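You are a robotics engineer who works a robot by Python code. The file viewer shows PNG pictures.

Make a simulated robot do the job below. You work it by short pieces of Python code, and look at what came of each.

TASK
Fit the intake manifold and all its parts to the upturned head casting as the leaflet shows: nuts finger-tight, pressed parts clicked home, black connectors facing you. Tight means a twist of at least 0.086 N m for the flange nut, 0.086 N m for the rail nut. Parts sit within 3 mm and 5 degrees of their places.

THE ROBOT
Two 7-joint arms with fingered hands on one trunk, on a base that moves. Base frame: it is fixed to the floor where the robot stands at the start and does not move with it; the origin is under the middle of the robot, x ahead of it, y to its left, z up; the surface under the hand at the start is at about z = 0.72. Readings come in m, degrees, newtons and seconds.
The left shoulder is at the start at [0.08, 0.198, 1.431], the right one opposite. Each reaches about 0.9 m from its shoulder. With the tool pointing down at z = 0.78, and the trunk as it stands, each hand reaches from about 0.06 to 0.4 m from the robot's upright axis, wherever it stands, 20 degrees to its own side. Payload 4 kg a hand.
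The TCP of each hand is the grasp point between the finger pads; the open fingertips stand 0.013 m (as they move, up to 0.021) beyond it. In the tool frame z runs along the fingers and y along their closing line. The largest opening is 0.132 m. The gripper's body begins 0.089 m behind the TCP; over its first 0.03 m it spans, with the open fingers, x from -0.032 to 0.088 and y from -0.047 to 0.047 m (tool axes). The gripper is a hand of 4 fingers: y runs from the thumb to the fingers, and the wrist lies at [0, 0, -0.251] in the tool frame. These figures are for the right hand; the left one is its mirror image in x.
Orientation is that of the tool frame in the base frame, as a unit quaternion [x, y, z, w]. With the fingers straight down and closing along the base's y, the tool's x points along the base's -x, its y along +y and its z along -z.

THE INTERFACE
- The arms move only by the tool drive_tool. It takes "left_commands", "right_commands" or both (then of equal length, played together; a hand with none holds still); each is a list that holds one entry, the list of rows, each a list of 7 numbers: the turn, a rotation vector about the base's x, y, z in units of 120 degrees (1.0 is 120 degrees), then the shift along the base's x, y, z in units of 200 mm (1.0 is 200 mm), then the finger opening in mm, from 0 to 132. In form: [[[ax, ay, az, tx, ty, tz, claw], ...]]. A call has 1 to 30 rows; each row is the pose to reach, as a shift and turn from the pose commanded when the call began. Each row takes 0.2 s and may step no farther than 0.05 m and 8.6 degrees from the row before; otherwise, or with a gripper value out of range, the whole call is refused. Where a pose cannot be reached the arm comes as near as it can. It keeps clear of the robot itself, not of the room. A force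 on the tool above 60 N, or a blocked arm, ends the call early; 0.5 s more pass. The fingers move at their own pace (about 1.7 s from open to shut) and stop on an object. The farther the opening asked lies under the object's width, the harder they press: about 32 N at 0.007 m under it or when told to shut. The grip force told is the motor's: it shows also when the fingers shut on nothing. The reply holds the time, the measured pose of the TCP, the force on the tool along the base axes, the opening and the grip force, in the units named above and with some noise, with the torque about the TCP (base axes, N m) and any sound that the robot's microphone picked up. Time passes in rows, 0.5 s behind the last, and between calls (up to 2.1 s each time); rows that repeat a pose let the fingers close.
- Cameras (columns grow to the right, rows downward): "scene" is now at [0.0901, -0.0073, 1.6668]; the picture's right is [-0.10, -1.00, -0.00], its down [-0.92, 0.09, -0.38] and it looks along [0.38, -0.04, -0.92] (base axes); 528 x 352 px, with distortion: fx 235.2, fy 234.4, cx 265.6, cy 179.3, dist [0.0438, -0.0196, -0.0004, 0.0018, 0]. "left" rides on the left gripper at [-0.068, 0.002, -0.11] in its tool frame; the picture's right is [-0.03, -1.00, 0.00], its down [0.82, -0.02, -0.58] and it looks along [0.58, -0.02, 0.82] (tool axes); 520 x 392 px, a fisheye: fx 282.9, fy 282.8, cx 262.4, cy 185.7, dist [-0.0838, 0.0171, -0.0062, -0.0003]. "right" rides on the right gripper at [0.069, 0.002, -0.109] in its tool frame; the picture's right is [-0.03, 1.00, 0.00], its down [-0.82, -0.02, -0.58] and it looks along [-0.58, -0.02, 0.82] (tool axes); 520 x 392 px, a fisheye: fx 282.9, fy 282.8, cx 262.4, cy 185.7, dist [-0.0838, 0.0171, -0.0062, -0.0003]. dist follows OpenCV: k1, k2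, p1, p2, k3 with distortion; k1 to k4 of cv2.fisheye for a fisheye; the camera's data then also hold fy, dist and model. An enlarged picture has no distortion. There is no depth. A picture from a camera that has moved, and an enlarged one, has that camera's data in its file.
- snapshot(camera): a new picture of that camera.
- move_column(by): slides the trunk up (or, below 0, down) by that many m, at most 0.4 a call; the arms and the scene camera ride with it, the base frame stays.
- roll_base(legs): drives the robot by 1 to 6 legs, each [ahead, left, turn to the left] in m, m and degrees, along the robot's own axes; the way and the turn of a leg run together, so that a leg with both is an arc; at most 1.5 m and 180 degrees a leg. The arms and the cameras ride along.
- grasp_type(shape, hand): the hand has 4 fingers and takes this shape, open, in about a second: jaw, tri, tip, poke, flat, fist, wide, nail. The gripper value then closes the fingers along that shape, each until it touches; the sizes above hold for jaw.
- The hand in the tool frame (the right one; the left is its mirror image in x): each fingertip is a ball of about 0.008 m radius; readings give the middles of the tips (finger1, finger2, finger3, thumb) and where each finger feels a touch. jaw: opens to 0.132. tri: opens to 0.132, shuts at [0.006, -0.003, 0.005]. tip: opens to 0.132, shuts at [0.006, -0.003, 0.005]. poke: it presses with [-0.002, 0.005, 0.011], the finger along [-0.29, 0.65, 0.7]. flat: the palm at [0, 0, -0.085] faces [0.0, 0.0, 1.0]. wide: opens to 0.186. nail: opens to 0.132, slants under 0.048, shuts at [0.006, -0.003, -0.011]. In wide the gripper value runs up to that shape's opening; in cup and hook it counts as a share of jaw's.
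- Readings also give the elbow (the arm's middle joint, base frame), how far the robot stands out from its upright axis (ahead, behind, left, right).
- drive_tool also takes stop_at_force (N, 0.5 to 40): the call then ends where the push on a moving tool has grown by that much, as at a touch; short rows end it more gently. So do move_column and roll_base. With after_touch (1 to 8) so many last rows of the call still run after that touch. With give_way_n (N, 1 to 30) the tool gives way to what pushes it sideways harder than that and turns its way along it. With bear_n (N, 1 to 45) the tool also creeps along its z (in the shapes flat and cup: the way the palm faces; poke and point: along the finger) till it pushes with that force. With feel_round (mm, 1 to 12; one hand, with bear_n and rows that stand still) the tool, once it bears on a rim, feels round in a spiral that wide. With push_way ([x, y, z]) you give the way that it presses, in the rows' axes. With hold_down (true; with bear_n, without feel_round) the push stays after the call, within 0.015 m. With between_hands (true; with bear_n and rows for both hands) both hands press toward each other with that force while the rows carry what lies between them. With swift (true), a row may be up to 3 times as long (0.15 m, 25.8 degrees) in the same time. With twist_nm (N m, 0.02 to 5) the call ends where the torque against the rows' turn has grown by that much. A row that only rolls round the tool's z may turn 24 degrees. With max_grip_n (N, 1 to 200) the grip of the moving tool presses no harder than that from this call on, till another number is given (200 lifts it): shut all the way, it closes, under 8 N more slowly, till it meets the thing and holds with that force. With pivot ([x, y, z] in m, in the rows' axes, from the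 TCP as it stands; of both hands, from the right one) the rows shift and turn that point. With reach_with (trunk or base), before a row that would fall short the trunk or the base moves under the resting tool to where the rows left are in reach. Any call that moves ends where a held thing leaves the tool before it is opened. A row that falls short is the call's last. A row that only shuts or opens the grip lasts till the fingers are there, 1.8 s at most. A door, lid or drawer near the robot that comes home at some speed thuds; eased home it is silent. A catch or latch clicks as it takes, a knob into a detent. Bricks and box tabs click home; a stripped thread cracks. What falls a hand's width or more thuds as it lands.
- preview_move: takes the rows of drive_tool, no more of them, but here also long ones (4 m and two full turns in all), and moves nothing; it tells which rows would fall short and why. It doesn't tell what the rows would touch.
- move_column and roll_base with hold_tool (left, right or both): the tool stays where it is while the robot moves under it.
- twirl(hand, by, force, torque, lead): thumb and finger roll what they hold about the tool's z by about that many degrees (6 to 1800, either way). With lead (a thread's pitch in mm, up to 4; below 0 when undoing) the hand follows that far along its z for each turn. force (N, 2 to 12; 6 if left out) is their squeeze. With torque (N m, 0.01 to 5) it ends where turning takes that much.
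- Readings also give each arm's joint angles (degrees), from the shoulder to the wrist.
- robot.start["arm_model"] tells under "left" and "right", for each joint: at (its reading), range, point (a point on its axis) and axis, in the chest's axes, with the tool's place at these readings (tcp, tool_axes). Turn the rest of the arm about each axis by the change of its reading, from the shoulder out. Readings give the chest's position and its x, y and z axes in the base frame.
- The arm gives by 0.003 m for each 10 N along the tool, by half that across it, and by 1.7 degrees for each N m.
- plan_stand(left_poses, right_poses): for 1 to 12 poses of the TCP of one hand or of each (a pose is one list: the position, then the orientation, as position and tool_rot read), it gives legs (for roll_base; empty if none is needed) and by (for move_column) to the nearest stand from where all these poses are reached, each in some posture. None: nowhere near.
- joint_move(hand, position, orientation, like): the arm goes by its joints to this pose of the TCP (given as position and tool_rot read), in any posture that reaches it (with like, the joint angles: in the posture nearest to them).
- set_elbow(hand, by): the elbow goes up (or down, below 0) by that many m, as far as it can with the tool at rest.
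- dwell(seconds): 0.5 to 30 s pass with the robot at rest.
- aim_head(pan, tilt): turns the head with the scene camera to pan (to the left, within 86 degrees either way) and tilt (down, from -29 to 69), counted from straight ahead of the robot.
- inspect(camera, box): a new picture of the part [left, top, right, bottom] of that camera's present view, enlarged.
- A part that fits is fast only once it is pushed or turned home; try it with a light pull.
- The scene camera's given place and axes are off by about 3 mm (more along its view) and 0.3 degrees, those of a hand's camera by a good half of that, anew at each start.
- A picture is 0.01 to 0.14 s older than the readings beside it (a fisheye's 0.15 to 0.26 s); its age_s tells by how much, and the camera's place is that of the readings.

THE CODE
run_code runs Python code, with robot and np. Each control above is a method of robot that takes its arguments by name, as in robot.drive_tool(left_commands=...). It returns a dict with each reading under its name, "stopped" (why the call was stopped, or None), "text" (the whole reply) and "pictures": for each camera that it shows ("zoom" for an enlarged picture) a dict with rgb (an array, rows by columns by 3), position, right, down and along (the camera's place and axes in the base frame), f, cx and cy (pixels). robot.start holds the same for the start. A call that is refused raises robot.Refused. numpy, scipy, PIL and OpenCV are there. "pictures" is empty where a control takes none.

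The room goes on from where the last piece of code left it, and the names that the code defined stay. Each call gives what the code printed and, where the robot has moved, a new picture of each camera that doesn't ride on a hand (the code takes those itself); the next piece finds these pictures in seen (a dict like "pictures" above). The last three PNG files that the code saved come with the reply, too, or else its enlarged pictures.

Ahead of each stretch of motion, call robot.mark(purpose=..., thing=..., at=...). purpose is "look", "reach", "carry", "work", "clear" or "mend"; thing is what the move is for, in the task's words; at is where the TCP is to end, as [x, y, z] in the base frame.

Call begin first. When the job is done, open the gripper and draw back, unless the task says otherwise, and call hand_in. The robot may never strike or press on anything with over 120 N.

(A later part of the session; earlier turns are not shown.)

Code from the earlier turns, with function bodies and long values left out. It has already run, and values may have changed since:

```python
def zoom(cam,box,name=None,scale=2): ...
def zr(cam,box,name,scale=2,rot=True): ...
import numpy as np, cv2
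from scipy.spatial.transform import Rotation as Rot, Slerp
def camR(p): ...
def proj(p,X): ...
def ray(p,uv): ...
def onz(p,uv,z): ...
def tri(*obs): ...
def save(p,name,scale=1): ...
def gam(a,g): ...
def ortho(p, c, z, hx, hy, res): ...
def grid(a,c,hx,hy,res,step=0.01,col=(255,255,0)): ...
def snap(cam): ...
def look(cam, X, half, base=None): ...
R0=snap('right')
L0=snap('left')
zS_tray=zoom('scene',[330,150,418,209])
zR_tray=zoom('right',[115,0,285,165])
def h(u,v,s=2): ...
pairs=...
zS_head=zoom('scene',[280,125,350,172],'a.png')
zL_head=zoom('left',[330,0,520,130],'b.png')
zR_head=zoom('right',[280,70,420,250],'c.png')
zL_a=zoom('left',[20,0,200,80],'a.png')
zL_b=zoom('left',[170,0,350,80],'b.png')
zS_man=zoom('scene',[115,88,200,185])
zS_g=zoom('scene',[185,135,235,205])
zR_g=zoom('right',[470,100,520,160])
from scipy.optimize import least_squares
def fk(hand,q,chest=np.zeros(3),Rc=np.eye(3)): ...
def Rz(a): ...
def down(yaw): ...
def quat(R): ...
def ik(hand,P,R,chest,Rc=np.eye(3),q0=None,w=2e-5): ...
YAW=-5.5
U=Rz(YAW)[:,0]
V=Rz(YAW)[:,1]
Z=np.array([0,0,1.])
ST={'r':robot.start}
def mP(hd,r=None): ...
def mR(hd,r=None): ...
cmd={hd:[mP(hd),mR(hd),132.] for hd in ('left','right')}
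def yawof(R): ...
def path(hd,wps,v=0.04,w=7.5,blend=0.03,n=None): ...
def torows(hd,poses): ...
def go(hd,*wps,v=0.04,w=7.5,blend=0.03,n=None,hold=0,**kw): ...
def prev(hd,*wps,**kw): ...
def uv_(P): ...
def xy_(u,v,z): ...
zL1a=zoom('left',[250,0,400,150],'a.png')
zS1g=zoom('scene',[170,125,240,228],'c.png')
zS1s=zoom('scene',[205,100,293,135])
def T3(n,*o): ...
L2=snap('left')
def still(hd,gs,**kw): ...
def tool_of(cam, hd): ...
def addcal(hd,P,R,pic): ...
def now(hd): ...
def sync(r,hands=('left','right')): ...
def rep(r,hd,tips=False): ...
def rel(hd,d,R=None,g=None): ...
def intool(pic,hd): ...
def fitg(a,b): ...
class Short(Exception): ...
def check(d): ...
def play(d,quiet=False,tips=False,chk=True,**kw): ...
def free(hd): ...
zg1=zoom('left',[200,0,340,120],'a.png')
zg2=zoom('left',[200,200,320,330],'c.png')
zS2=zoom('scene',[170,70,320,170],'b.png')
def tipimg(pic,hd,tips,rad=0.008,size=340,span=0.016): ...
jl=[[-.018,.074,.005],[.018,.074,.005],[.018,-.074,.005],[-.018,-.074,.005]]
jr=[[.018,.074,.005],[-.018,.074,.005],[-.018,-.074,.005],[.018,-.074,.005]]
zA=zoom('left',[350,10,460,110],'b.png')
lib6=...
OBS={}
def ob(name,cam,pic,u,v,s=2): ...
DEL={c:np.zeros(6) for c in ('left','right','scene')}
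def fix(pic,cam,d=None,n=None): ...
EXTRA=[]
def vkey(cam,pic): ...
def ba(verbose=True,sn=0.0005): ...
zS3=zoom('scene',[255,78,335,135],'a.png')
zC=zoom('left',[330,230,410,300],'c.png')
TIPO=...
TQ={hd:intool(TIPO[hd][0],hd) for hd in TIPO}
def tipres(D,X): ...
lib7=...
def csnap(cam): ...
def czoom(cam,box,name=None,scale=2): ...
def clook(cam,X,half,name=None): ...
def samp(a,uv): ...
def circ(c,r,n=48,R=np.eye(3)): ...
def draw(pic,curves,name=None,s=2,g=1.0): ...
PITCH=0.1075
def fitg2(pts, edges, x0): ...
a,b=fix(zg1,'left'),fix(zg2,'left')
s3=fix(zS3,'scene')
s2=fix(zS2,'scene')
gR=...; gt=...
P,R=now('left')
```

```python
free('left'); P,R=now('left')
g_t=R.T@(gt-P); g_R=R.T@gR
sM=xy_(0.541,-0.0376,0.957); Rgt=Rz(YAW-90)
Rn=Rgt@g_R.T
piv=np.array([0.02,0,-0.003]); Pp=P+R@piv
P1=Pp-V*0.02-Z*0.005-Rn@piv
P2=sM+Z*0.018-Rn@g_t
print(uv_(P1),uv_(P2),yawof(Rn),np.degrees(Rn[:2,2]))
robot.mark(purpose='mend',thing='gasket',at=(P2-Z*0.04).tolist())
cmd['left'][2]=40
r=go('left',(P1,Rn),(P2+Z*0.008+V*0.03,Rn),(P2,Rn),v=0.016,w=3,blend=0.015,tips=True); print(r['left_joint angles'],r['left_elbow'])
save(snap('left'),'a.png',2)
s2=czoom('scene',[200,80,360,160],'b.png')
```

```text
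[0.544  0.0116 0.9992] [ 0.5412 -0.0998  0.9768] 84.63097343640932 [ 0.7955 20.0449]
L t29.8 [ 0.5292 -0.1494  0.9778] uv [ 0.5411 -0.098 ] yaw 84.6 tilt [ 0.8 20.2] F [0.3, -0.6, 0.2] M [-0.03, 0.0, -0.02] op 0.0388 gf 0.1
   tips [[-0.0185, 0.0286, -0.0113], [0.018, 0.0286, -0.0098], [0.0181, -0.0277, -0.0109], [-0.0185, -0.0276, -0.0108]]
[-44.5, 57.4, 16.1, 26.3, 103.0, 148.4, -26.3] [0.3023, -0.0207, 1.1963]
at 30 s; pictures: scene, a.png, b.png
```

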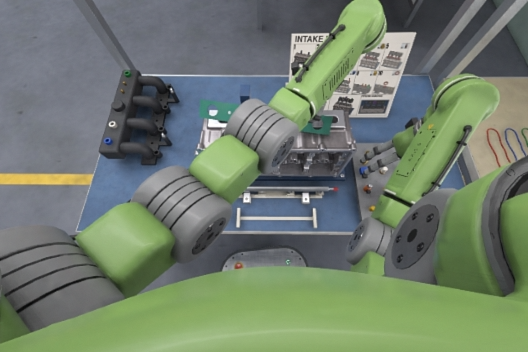

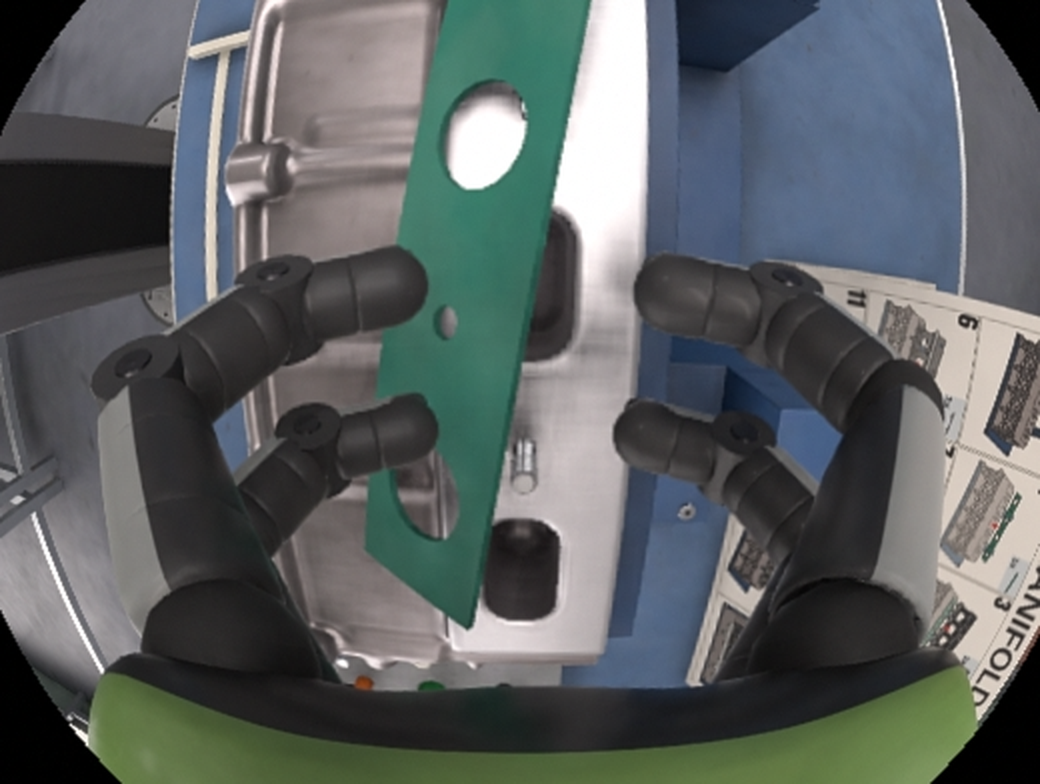

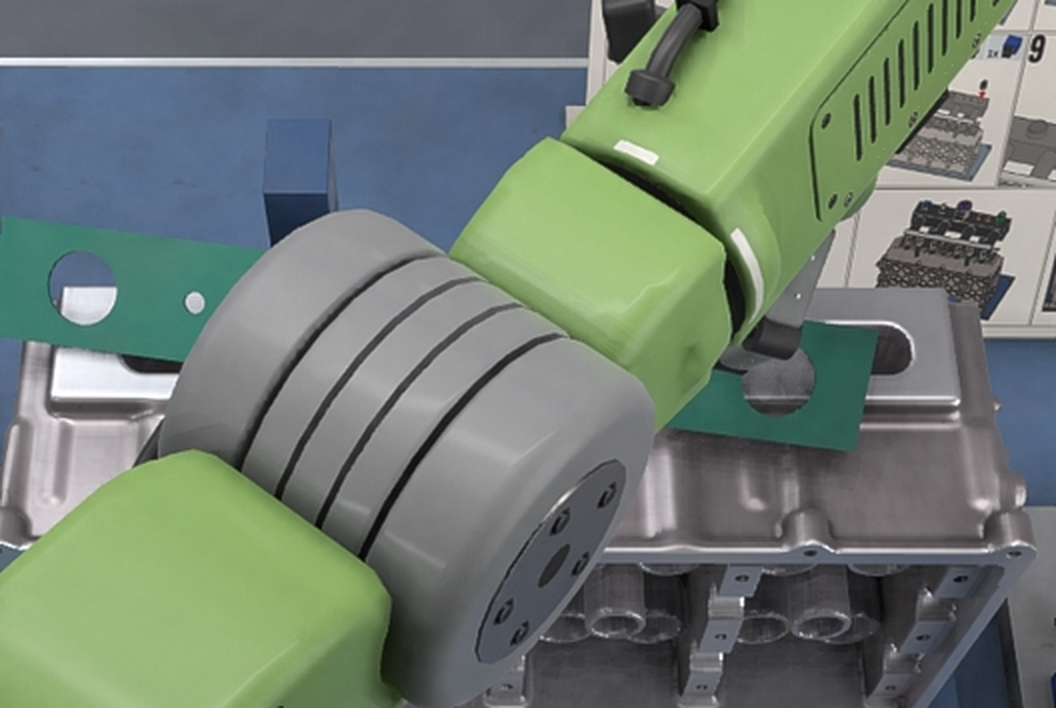

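```python
La=czoom('left',[190,0,330,130],'a.png')
Lb=czoom('left',[160,140,320,330],'b.png')
s2=czoom('scene',[190,90,360,150],'c.png')
```

```text
at 30 s; pictures: a.png, b.png, c.png
```

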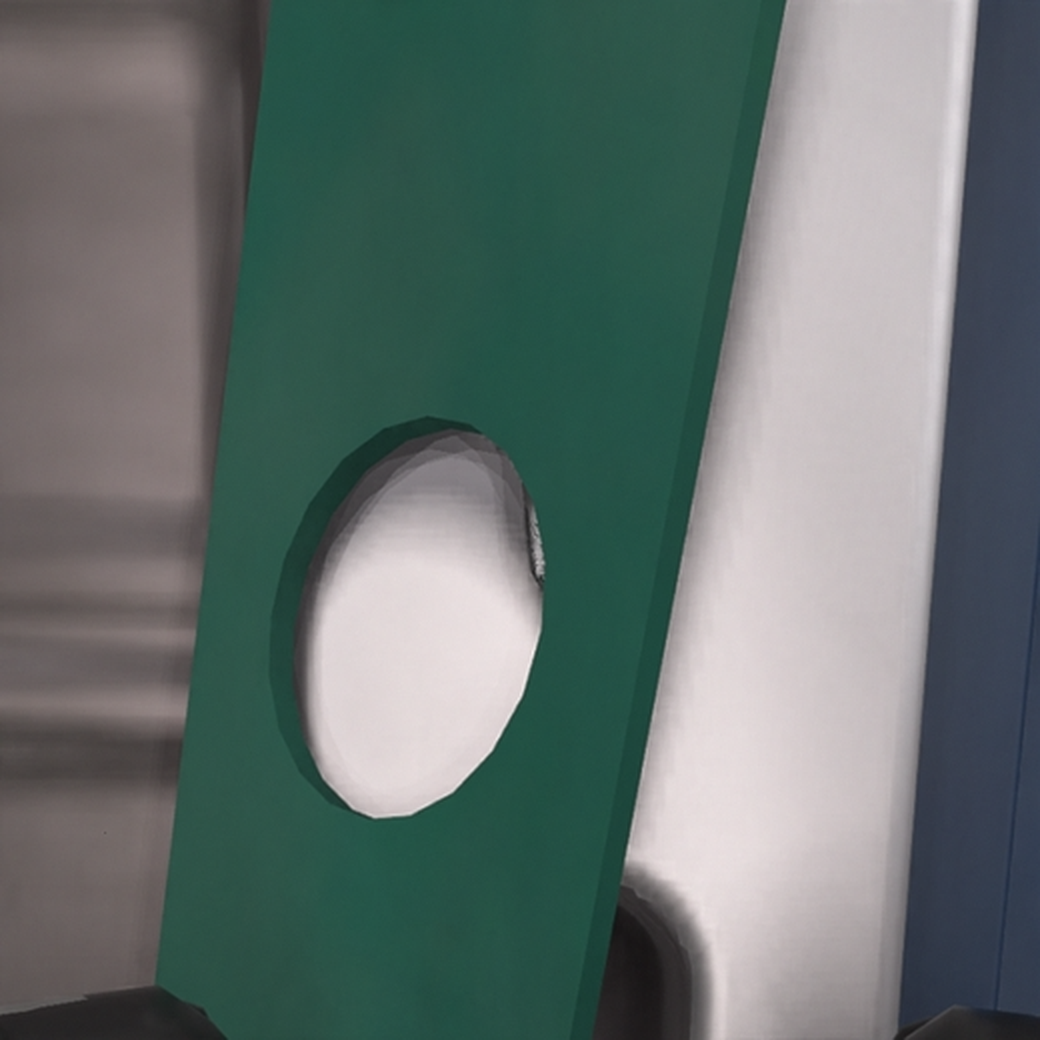

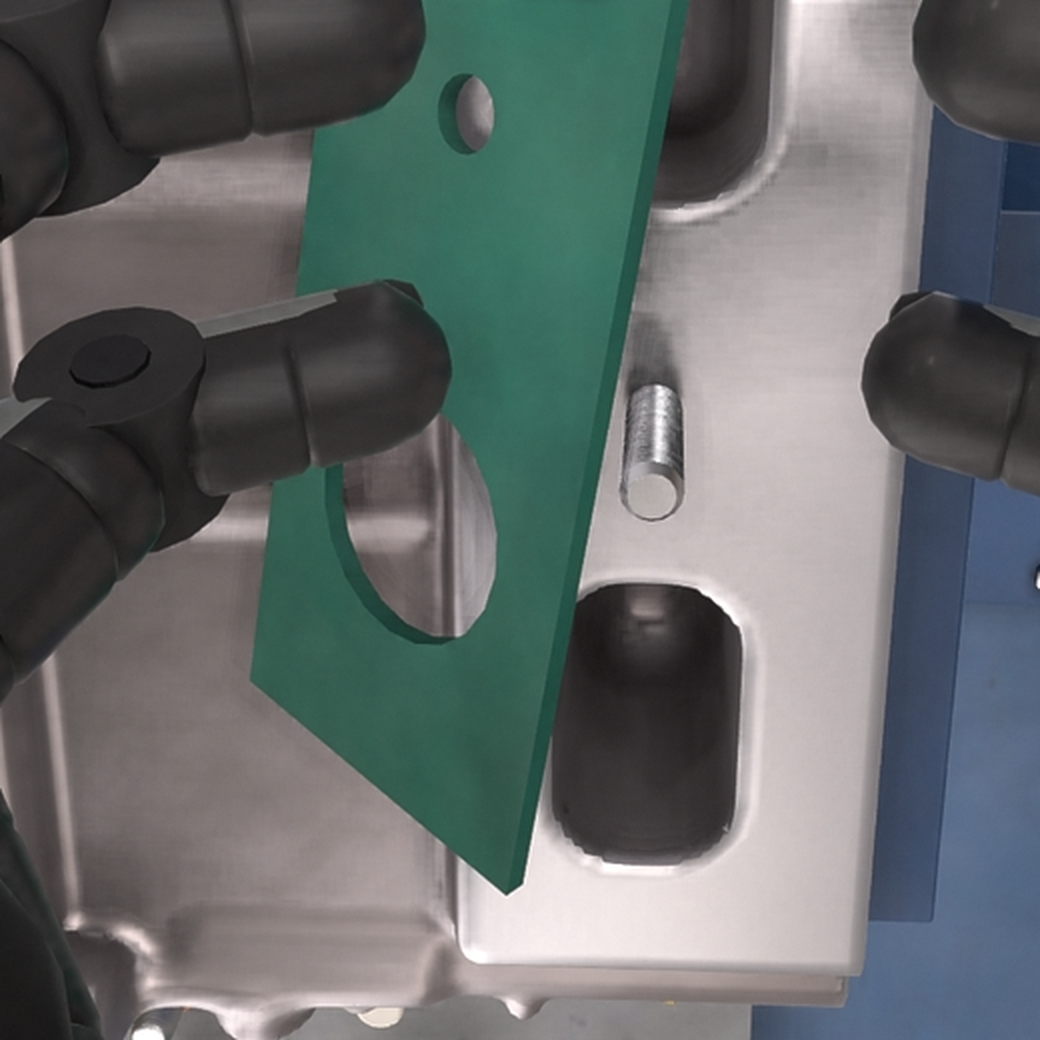

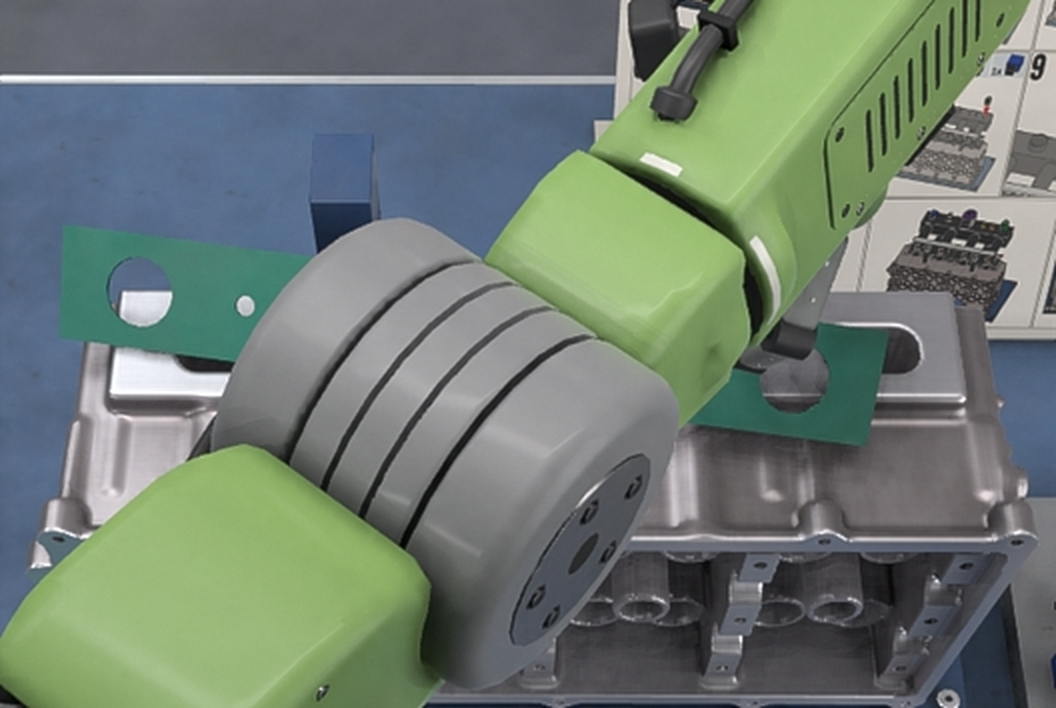

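```python
gt,gR,gx=fitg2([(Lb,(467,113),[PITCH,0]),(Lb,(250,679),[.2015,-.027]),(Lb,(506,893),[.2015,.027]),(s2,(245,305),[-PITCH,0]),(s2,(63,224),[-.2015,.027]),(s2,(58,336),[-.2015,-.027]),(s2,(888,329),[.2015,.027]),(s2,(866,445),[.2015,-.027])],
 [(La,(270,5),-1),(La,(156,980),-1),(La,(765,5),1),(La,(571,1030),1),(Lb,(312,140),-1),(Lb,(668,10),1)],np.r_[.53,-.04,.95,0,-.5,0])
print(gR, uv_(gR[:,0]),uv_(gR[:,1]),uv_(gR[:,2]))
for x in (-.2,-.1,-.018,0,.018,.06,.1,.2): print(x,uv_(gt+gR@[x,-.027,-.003]),uv_(gt+gR@[x,.027,0]))
ob('studR','left',Lb['raw'],652,496); ob('cFR','left',Lb['raw'],863,974); X=ba(1); print([ (n,uv_(X[n])) for n in ('studL','studM','studR')])
print(uv_(onz(Lb,h(652,496),.957)))
```

```text
res [ 0.3  0.1 -0.4  0.  -0.  -0.1  0.1  0.2  0.5 -0.1  0.6  0.2 -0.6  0.7 -0.4  0.5 -0.2  0.1  0.2 -0.1 -0.4 -0.3]
mid [0.5348 0.0064 0.9492] right [ 0.5178 -0.0997  0.9486] left [0.5517 0.1126 0.9498] left end [0.5664 0.2049 0.9503] tilt [-0.3171 37.8284]
[[-0.2513  0.7636 -0.5947]
 [-0.9679 -0.2018  0.1499]
 [-0.0055  0.6133  0.7898]] [-0.1574 -0.9875 -0.0055] [ 0.7795 -0.1277  0.6133] [-0.6063  0.0922  0.7898]
-0.2 [0.547  0.2071 0.9313] [0.5873 0.2005 0.9668]
-0.1 [0.5313 0.1083 0.9308] [0.5716 0.1017 0.9663]
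-0.018 [0.5184 0.0274 0.9303] [0.5587 0.0207 0.9658]
0 [0.5155 0.0096 0.9302] [0.5558 0.003  0.9657]
0.018 [ 0.5127 -0.0082  0.9301] [ 0.553  -0.0148  0.9656]
0.06 [ 0.5061 -0.0497  0.9299] [ 0.5464 -0.0563  0.9654]
0.1 [ 0.4998 -0.0892  0.9297] [ 0.5401 -0.0958  0.9652]
0.2 [ 0.4841 -0.1879  0.9291] [ 0.5243 -0.1945  0.9646]
left [-0.2  0.3  1.7] [ 0.1  -0.03  0.07] +- [0.5 0.6 0.6] [0.11 0.11 0.14]
right [-0.1  3.2  0.6] [-0.08 -0.02 -0.03] +- [0.5 0.8 0.6] [0.13 0.1  0.11]
scene [-0.  -1.2  0.1] [-0.25  0.    0.01] +- [1.8 2.1 1.4] [0.14 0.12 0.11]
[('studL', array([0.5413, 0.0701, 0.9575])), ('studM', array([ 0.541 , -0.0375,  0.9572])), ('studR', array([ 0.5407, -0.1448,  0.957 ]))]
[ 0.541  -0.1449  0.957 ]
at 30 s; pictures: none, as the robot has not moved
```

```python
free('left')
# tool axes: x along the gasket (to the right), z into the gasket
Rq=np.stack([gR[:,0],-gR[:,1],-gR[:,2]],1)
print(np.linalg.det(Rq),yawof(Rq))
G=gt+gR@[0.042,0.001,-0.0015]      # middle between the four tip centres
Pq=G-Rq@[0,0,0.005]
robot.mark(purpose='mend',thing='gasket',at=Pq.tolist())
Pm=Pq-Rq[:,2]*0.03+Z*0.055
r=go('left',rel('left',Z*0.02,None,40),(Pm,Slerp([0,1],Rot.from_matrix([cmd['left'][1],Rq]))(0.6).as_matrix(),40),v=0.03,w=7)
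r=robot.grasp_type(shape='jaw',hand='left'); ST['r']=r; cmd['left'][2]=132
r=go('left',(Pq-Rq[:,2]*0.045+Z*0.01,Rq,68),(Pq-Rq[:,2]*0.025,Rq,68),v=0.02,w=5,hold=1,tips=True); print(r['left_joint angles'],r['left_elbow'])
Lc=csnap('left'); save(Lc,'a.png',2)
s2=czoom('scene',[190,80,360,180],'b.png')
```

```text
0.9999999999999997 75.19678231281031
L t31.7 [ 0.503  -0.0809  1.0314] uv [ 0.5085 -0.0323] yaw 77.7 tilt [22.3  3.3] F [-1.0, -0.9, 0.4] M [-0.02, 0.02, 0.0] op 0.0388 gf 0.1
L t34.7 [ 0.5065 -0.0819  0.9713] uv [ 0.512 -0.033] yaw 75.0 tilt [34.1 -8.6] F [0.2, 0.2, -0.8] M [0.01, 0.01, -0.01] op 0.0676 gf 0.1
   tips [[-0.0178, 0.04, 0.0049], [0.0184, 0.0399, 0.0048], [0.0187, -0.0403, 0.0053], [-0.0189, -0.0434, 0.0042]]
[-41.4, -7.4, 40.6, 94.2, 126.5, 113.2, -16.5] [0.1524, 0.1336, 1.0138]
at 35 s; pictures: scene, a.png, b.png
```

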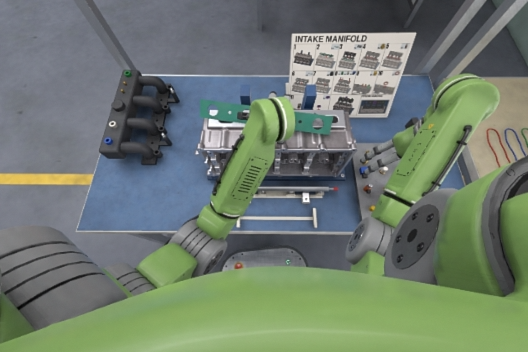

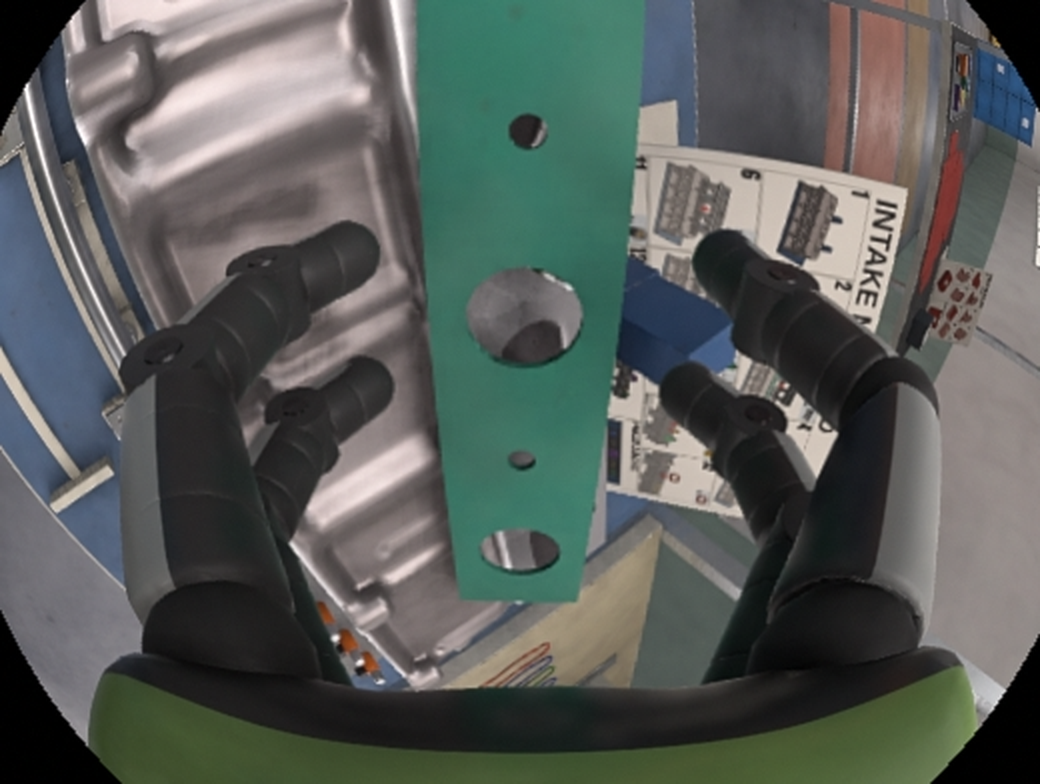

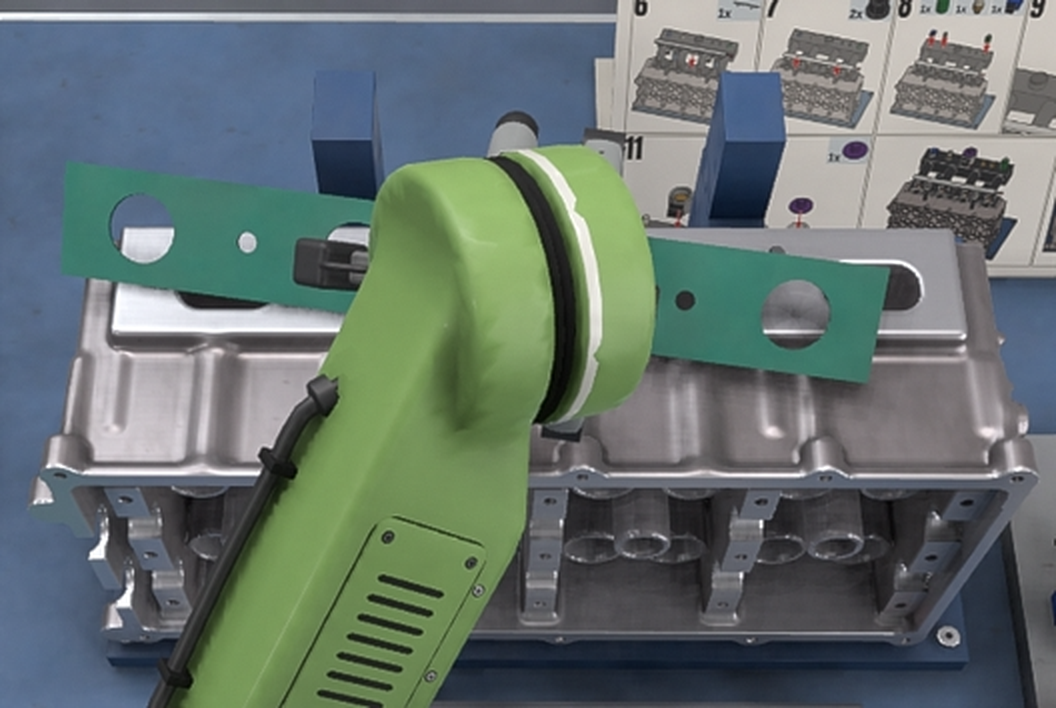

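```python
gt2,gR2,gx2=fitg2([(Lc,(528,131),[0,0]),(Lc,(522,459),[PITCH,0]),(Lc,(459,599),[.2015,-.027]),(Lc,(578,601),[.2015,.027]),(s2,(247,242),[-PITCH,0]),(s2,(685,300),[PITCH,0]),(s2,(68,161),[-.2015,.027]),(s2,(61,273),[-.2015,-.027]),(s2,(890,268),[.2015,.027]),(s2,(867,383),[.2015,-.027])],
 [(Lc,(417,5),-1),(Lc,(644,5),1),(Lc,(426,300),-1),(Lc,(624,290),1)],gx)
P,R=now('left'); print(R.T@(gt2-P),np.degrees(Rot.from_matrix(R.T@Rq).as_rotvec()))
free('left')
G=gt2+gR2@[0.042,0.001,-0.0025]; Pq=G-Rq@[0,0,0.005]
r=go('left',(Pq,Rq,64),v=0.005,stop_at_force=2.5,tips=True)
P,R=now('left'); print(R.T@(gt2-P))
Lc=czoom('left',[160,90,380,260],'a.png')
```

```text
res [-0.  -0.1  0.4  0.2 -0.2 -0.6 -0.1  0.6 -0.2  0.2  0.   0.3  0.7  0.2  0.4  0.4 -0.4  0.2 -0.5  0.2 -0.2 -0.2 -0.6  0.3]
mid [0.5356 0.0059 0.9479] right [ 0.5187 -0.1003  0.9477] left [0.5525 0.112  0.9482] left end [0.5672 0.2044 0.9484] tilt [-0.1412 38.0105]
[-0.042   0.001   0.0291] [ 0.0074 -0.0386 -0.1681]
L t36.9 [ 0.5221 -0.086   0.954 ] uv [ 0.5279 -0.0356] yaw 75.1 tilt [34.  -8.6] F [-0.4, -0.2, 1.3] M [-0.02, 0.02, -0.02] op 0.0637 gf 0.0
   tips [[-0.0178, 0.04, 0.0049], [0.0174, 0.0388, 0.0049], [0.0187, -0.0403, 0.0053], [-0.0195, -0.0402, 0.0053]]
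   | left_touch: [-, [0.0182, 0.0438, 0.0102], -, -] | stopped in row 7 (left hand): the force on the tool changed by as much as was asked; the commanded pose now lies on the row's line, as far along as the tool got
[-0.0421  0.0031  0.0057]
at 37 s; pictures: scene, a.png
```

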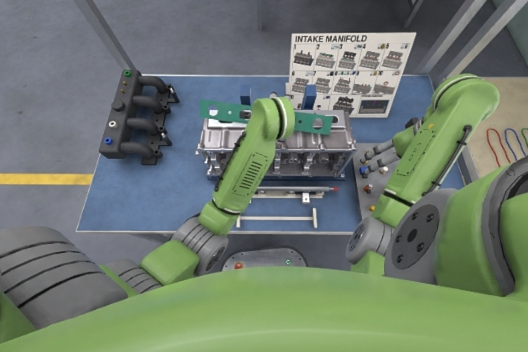

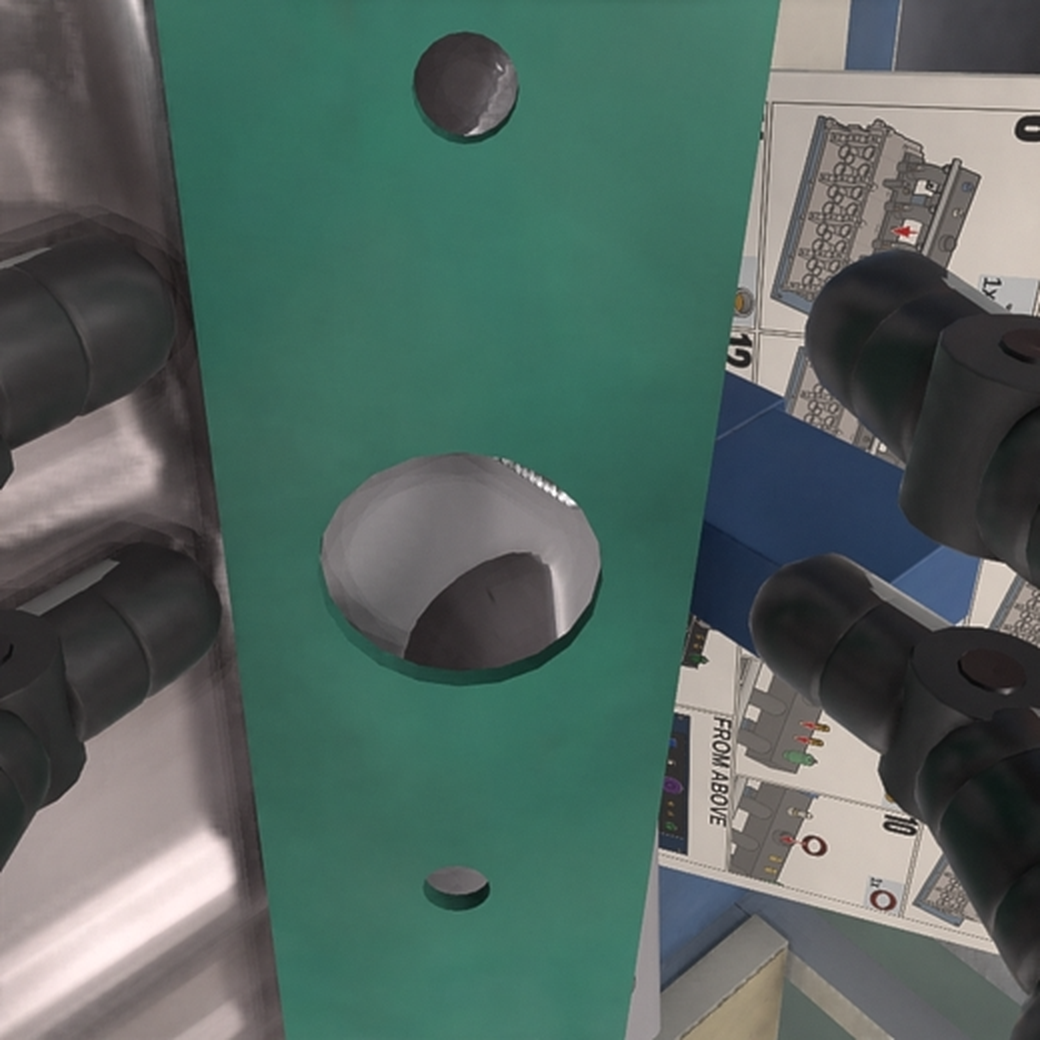

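```python
P,R,_=cmd['left']
d=R@np.array([0,.0025,.0016])
r=play({'left':[(P+d*.45,R,59),(P+d,R,54),(P+d,R,40),(P+d,R,40),(P+d,R,40)]},max_grip_n=20,tips=True)
Lc=czoom('left',[160,90,380,260],'a.png')
```

```text
L t38.4 [ 0.5202 -0.0856  0.9502] uv [ 0.526  -0.0354] yaw 75.0 tilt [34.1 -8.5] F [0.5, -0.2, -0.2] M [0.04, 0.01, -0.04] op 0.0492 gf 20.9
   tips [[-0.0173, 0.031, 0.0051], [0.0177, 0.031, 0.0054], [0.0182, -0.0332, 0.0054], [-0.0187, -0.0333, 0.0047]]
   | left_mean force: [0.31, -0.34, 0.91] | left_touch: [[-0.0174, 0.0259, 0.005], [0.0179, 0.0258, 0.0044], [0.0177, -0.0286, 0.0051], [-0.0186, -0.029, 0.0054]]
at 38 s; pictures: scene, a.png
```

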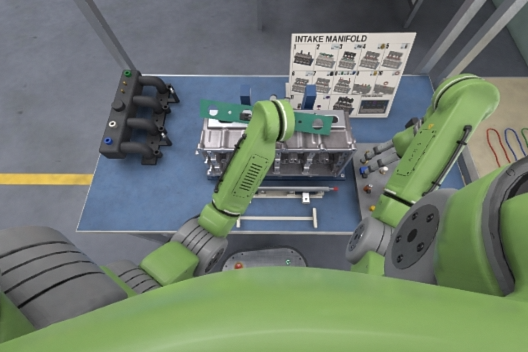

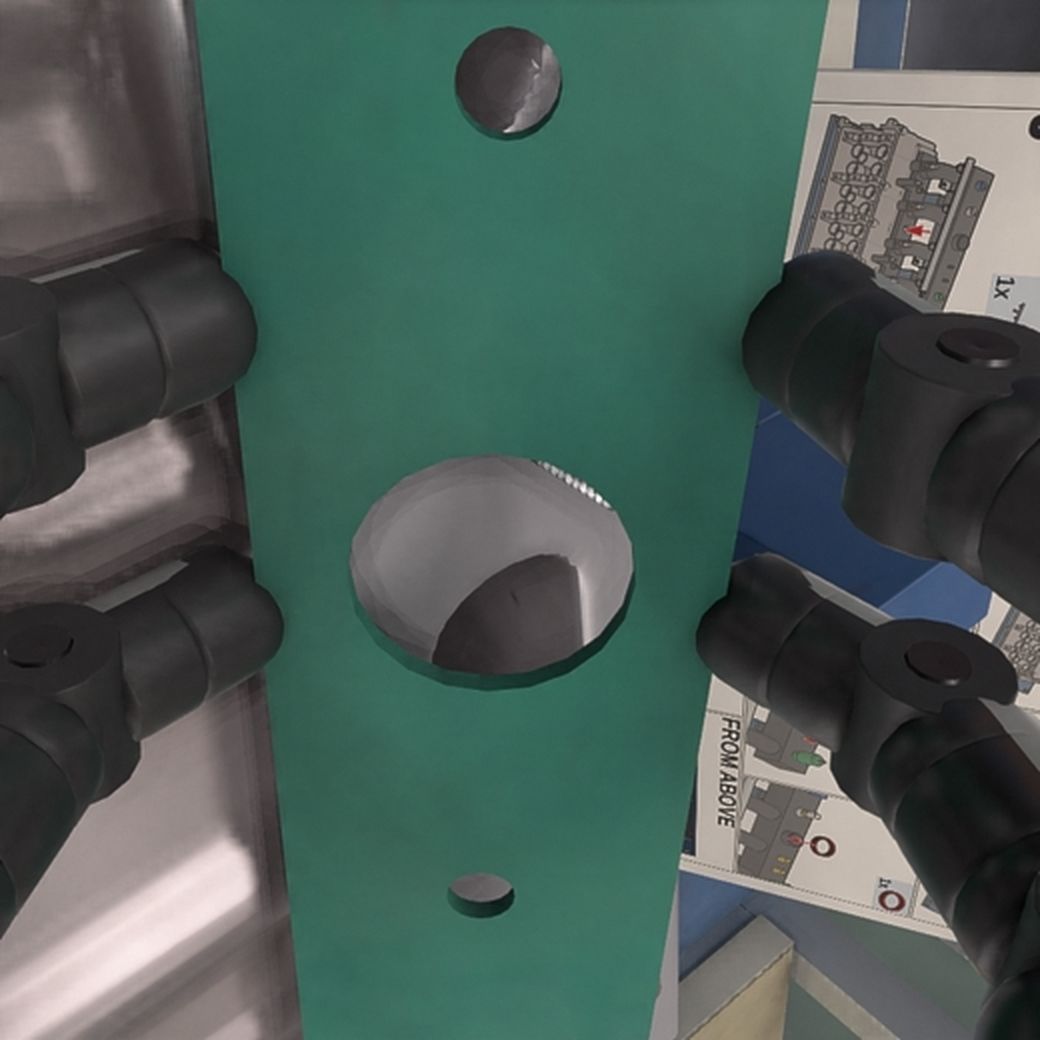

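```python
hm=np.array([-0.042,-0.0014,0.0037]); Rp=down(YAW+90)
sM=xy_(0.541,-0.0375,0.957); Ph=sM+Z*0.009-Rp@hm
robot.mark(purpose='carry',thing='gasket',at=(Ph-Z*0.028).tolist())
P,R,_=cmd['left']; sl=Slerp([0,1],Rot.from_matrix([R,Rp]))
r=go('left',(P+Z*0.018,R),(P+Z*0.034,sl(.3).as_matrix()),(Ph+Z*0.008,Rp),(Ph,Rp),v=0.012,w=5,blend=0.008,tips=True)
La=czoom('left',[200,20,330,150],'a.png')
Lb=czoom('left',[200,200,320,330],'b.png')
s2=czoom('scene',[190,80,360,160],'c.png')
```

```text
L t41.2 [ 0.5271 -0.1297  0.9684] uv [ 0.5371 -0.0786] yaw 84.8 tilt [ 0.  -0.2] F [0.2, -0.4, -0.8] M [-0.04, 0.03, -0.01] op 0.049 gf 20.2
   tips [[-0.0173, 0.031, 0.0051], [0.0177, 0.031, 0.0054], [0.0182, -0.0332, 0.0054], [-0.0187, -0.0333, 0.0047]]
   | left_touch: [[-0.018, 0.0262, 0.0048], [0.018, 0.0269, 0.0057], [0.018, -0.0283, 0.0049], [-0.019, -0.028, 0.0054]]
at 41 s; pictures: scene, a.png, b.png, c.png
```

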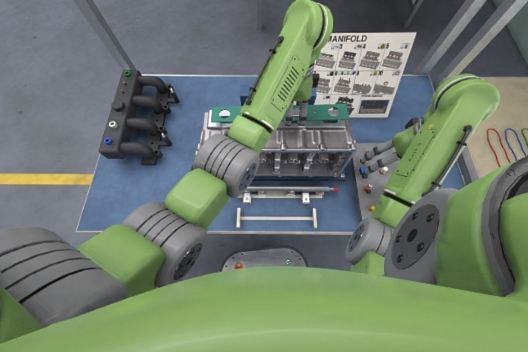

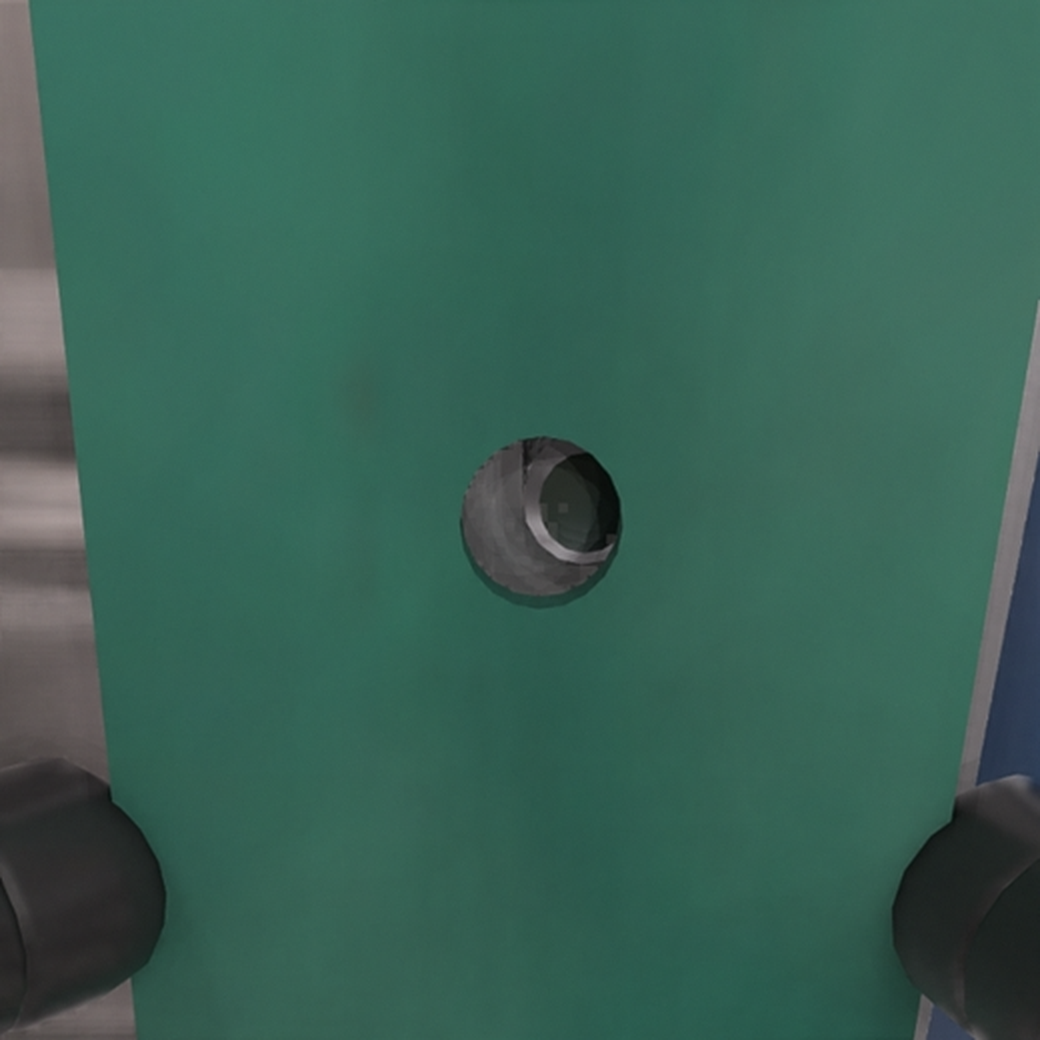

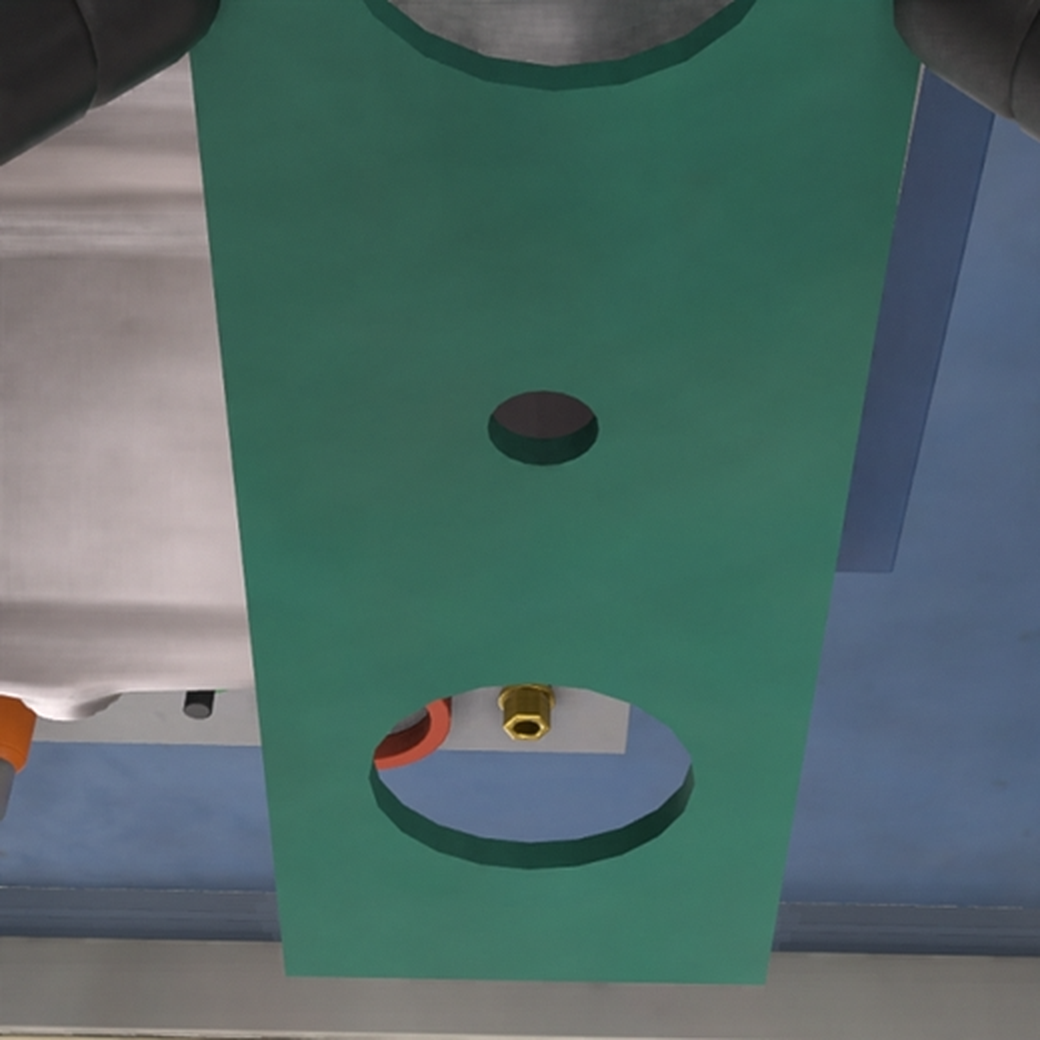

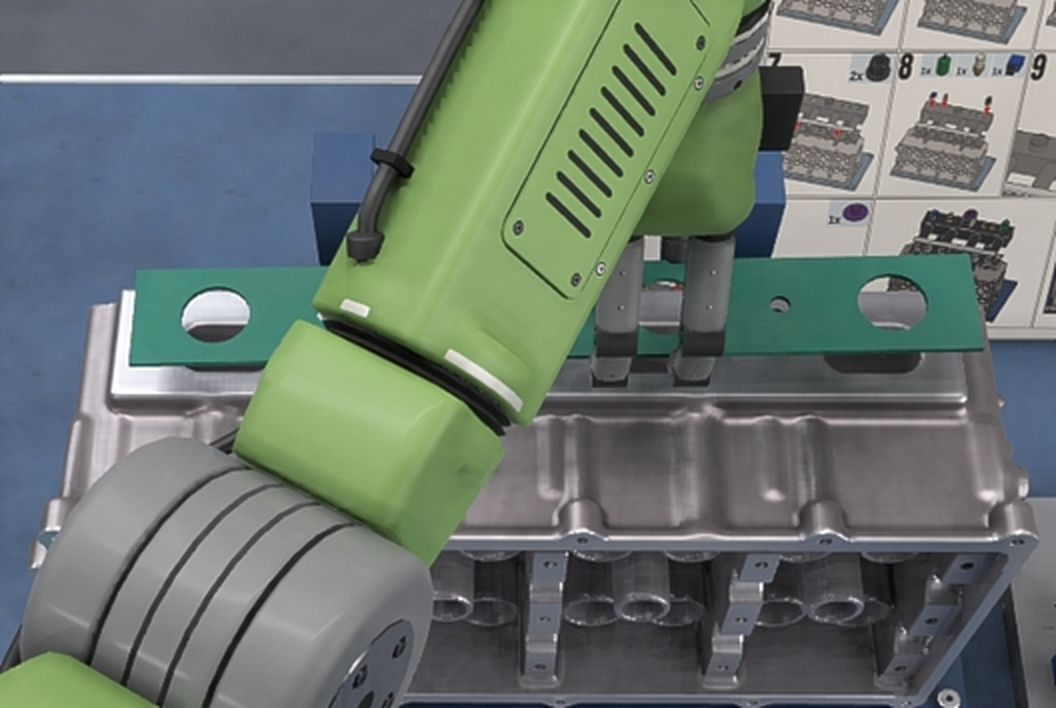

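```python
gt2,gR2,gx2=fitg2([(La,(541,522),[0,0]),(Lb,(543,428),[PITCH,0]),(Lb,(286,975),[.2015,-.027]),(Lb,(766,983),[.2015,.027]),(s2,(779,304),[PITCH,0]),(s2,(138,269),[-.2015,.027]),(s2,(130,362),[-.2015,-.027]),(s2,(969,254),[.2015,.027]),(s2,(984,347),[.2015,-.027])],
 [(La,(29,5),-1),(La,(109,750),-1),(La,(1038,310),1),(La,(959,785),1),(Lb,(191,70),-1),(Lb,(919,70),1)],np.r_[.53,-.09,.96,0,0,0])
print('stud seen',uv_(onz(La,h(586,500),.957)))
print(uv_(gR2[:,0]), uv_(cmd['left'][0]), uv_(now('left')[0]))
```

```text
res [-0.5 -0.1  0.4 -0.1 -0.1 -0.3 -0.1  0.3 -0.1 -0.   0.8  0.   0.9  0.2 -0.4  0.  -0.5  0.2 -0.2 -0.   0.1  0.2 -0.2  0.1]
mid [ 0.5379 -0.0362  0.9658] right [ 0.5388 -0.1437  0.9675] left [0.5369 0.0712 0.9641] left end [0.5361 0.1647 0.9626] tilt [0.9063 0.3911]
stud seen [ 0.5408 -0.0364  0.957 ]
[ 0.009  -0.9998  0.0158] [ 0.5396 -0.0795  0.9697] [ 0.5371 -0.0786  0.9684]
at 41 s; pictures: none, as the robot has not moved
```

```python
def corr(hd,pivot,dR,dP):
    # pose after turning by dR about pivot (a measured point) and shifting by dP, in commanded terms
    Pm,Rm=now(hd); Pn=pivot+dR@(Pm-pivot)+dP
    return cmd[hd][0]+(Pn-Pm),dR@cmd[hd][1]
dR=Rz(-0.65)@Rot.from_rotvec(U*np.radians(0.9)).as_matrix()
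Pn,Rn=corr('left',gt2,dR,U*0.0029-V*0.0002)
r=go('left',(Pn-Z*0.003,Rn),n=2,hold=0)
La=czoom('left',[200,20,330,150],'a.png')
Lb=czoom('left',[200,200,320,330],'b.png')
```

```text
L t41.9 [ 0.5302 -0.1313  0.9631] uv [ 0.5403 -0.0798] yaw 84.0 tilt [0.3 0.6] F [-0.7, -0.4, 0.3] M [-0.04, 0.03, 0.01] op 0.049 gf 20.2
   | left_touch: [[-0.0177, 0.0261, 0.0043], [0.0186, 0.0264, 0.0048], [0.0183, -0.0273, 0.0053], [-0.0192, -0.0278, 0.0048]]
at 42 s; pictures: scene, a.png, b.png
```

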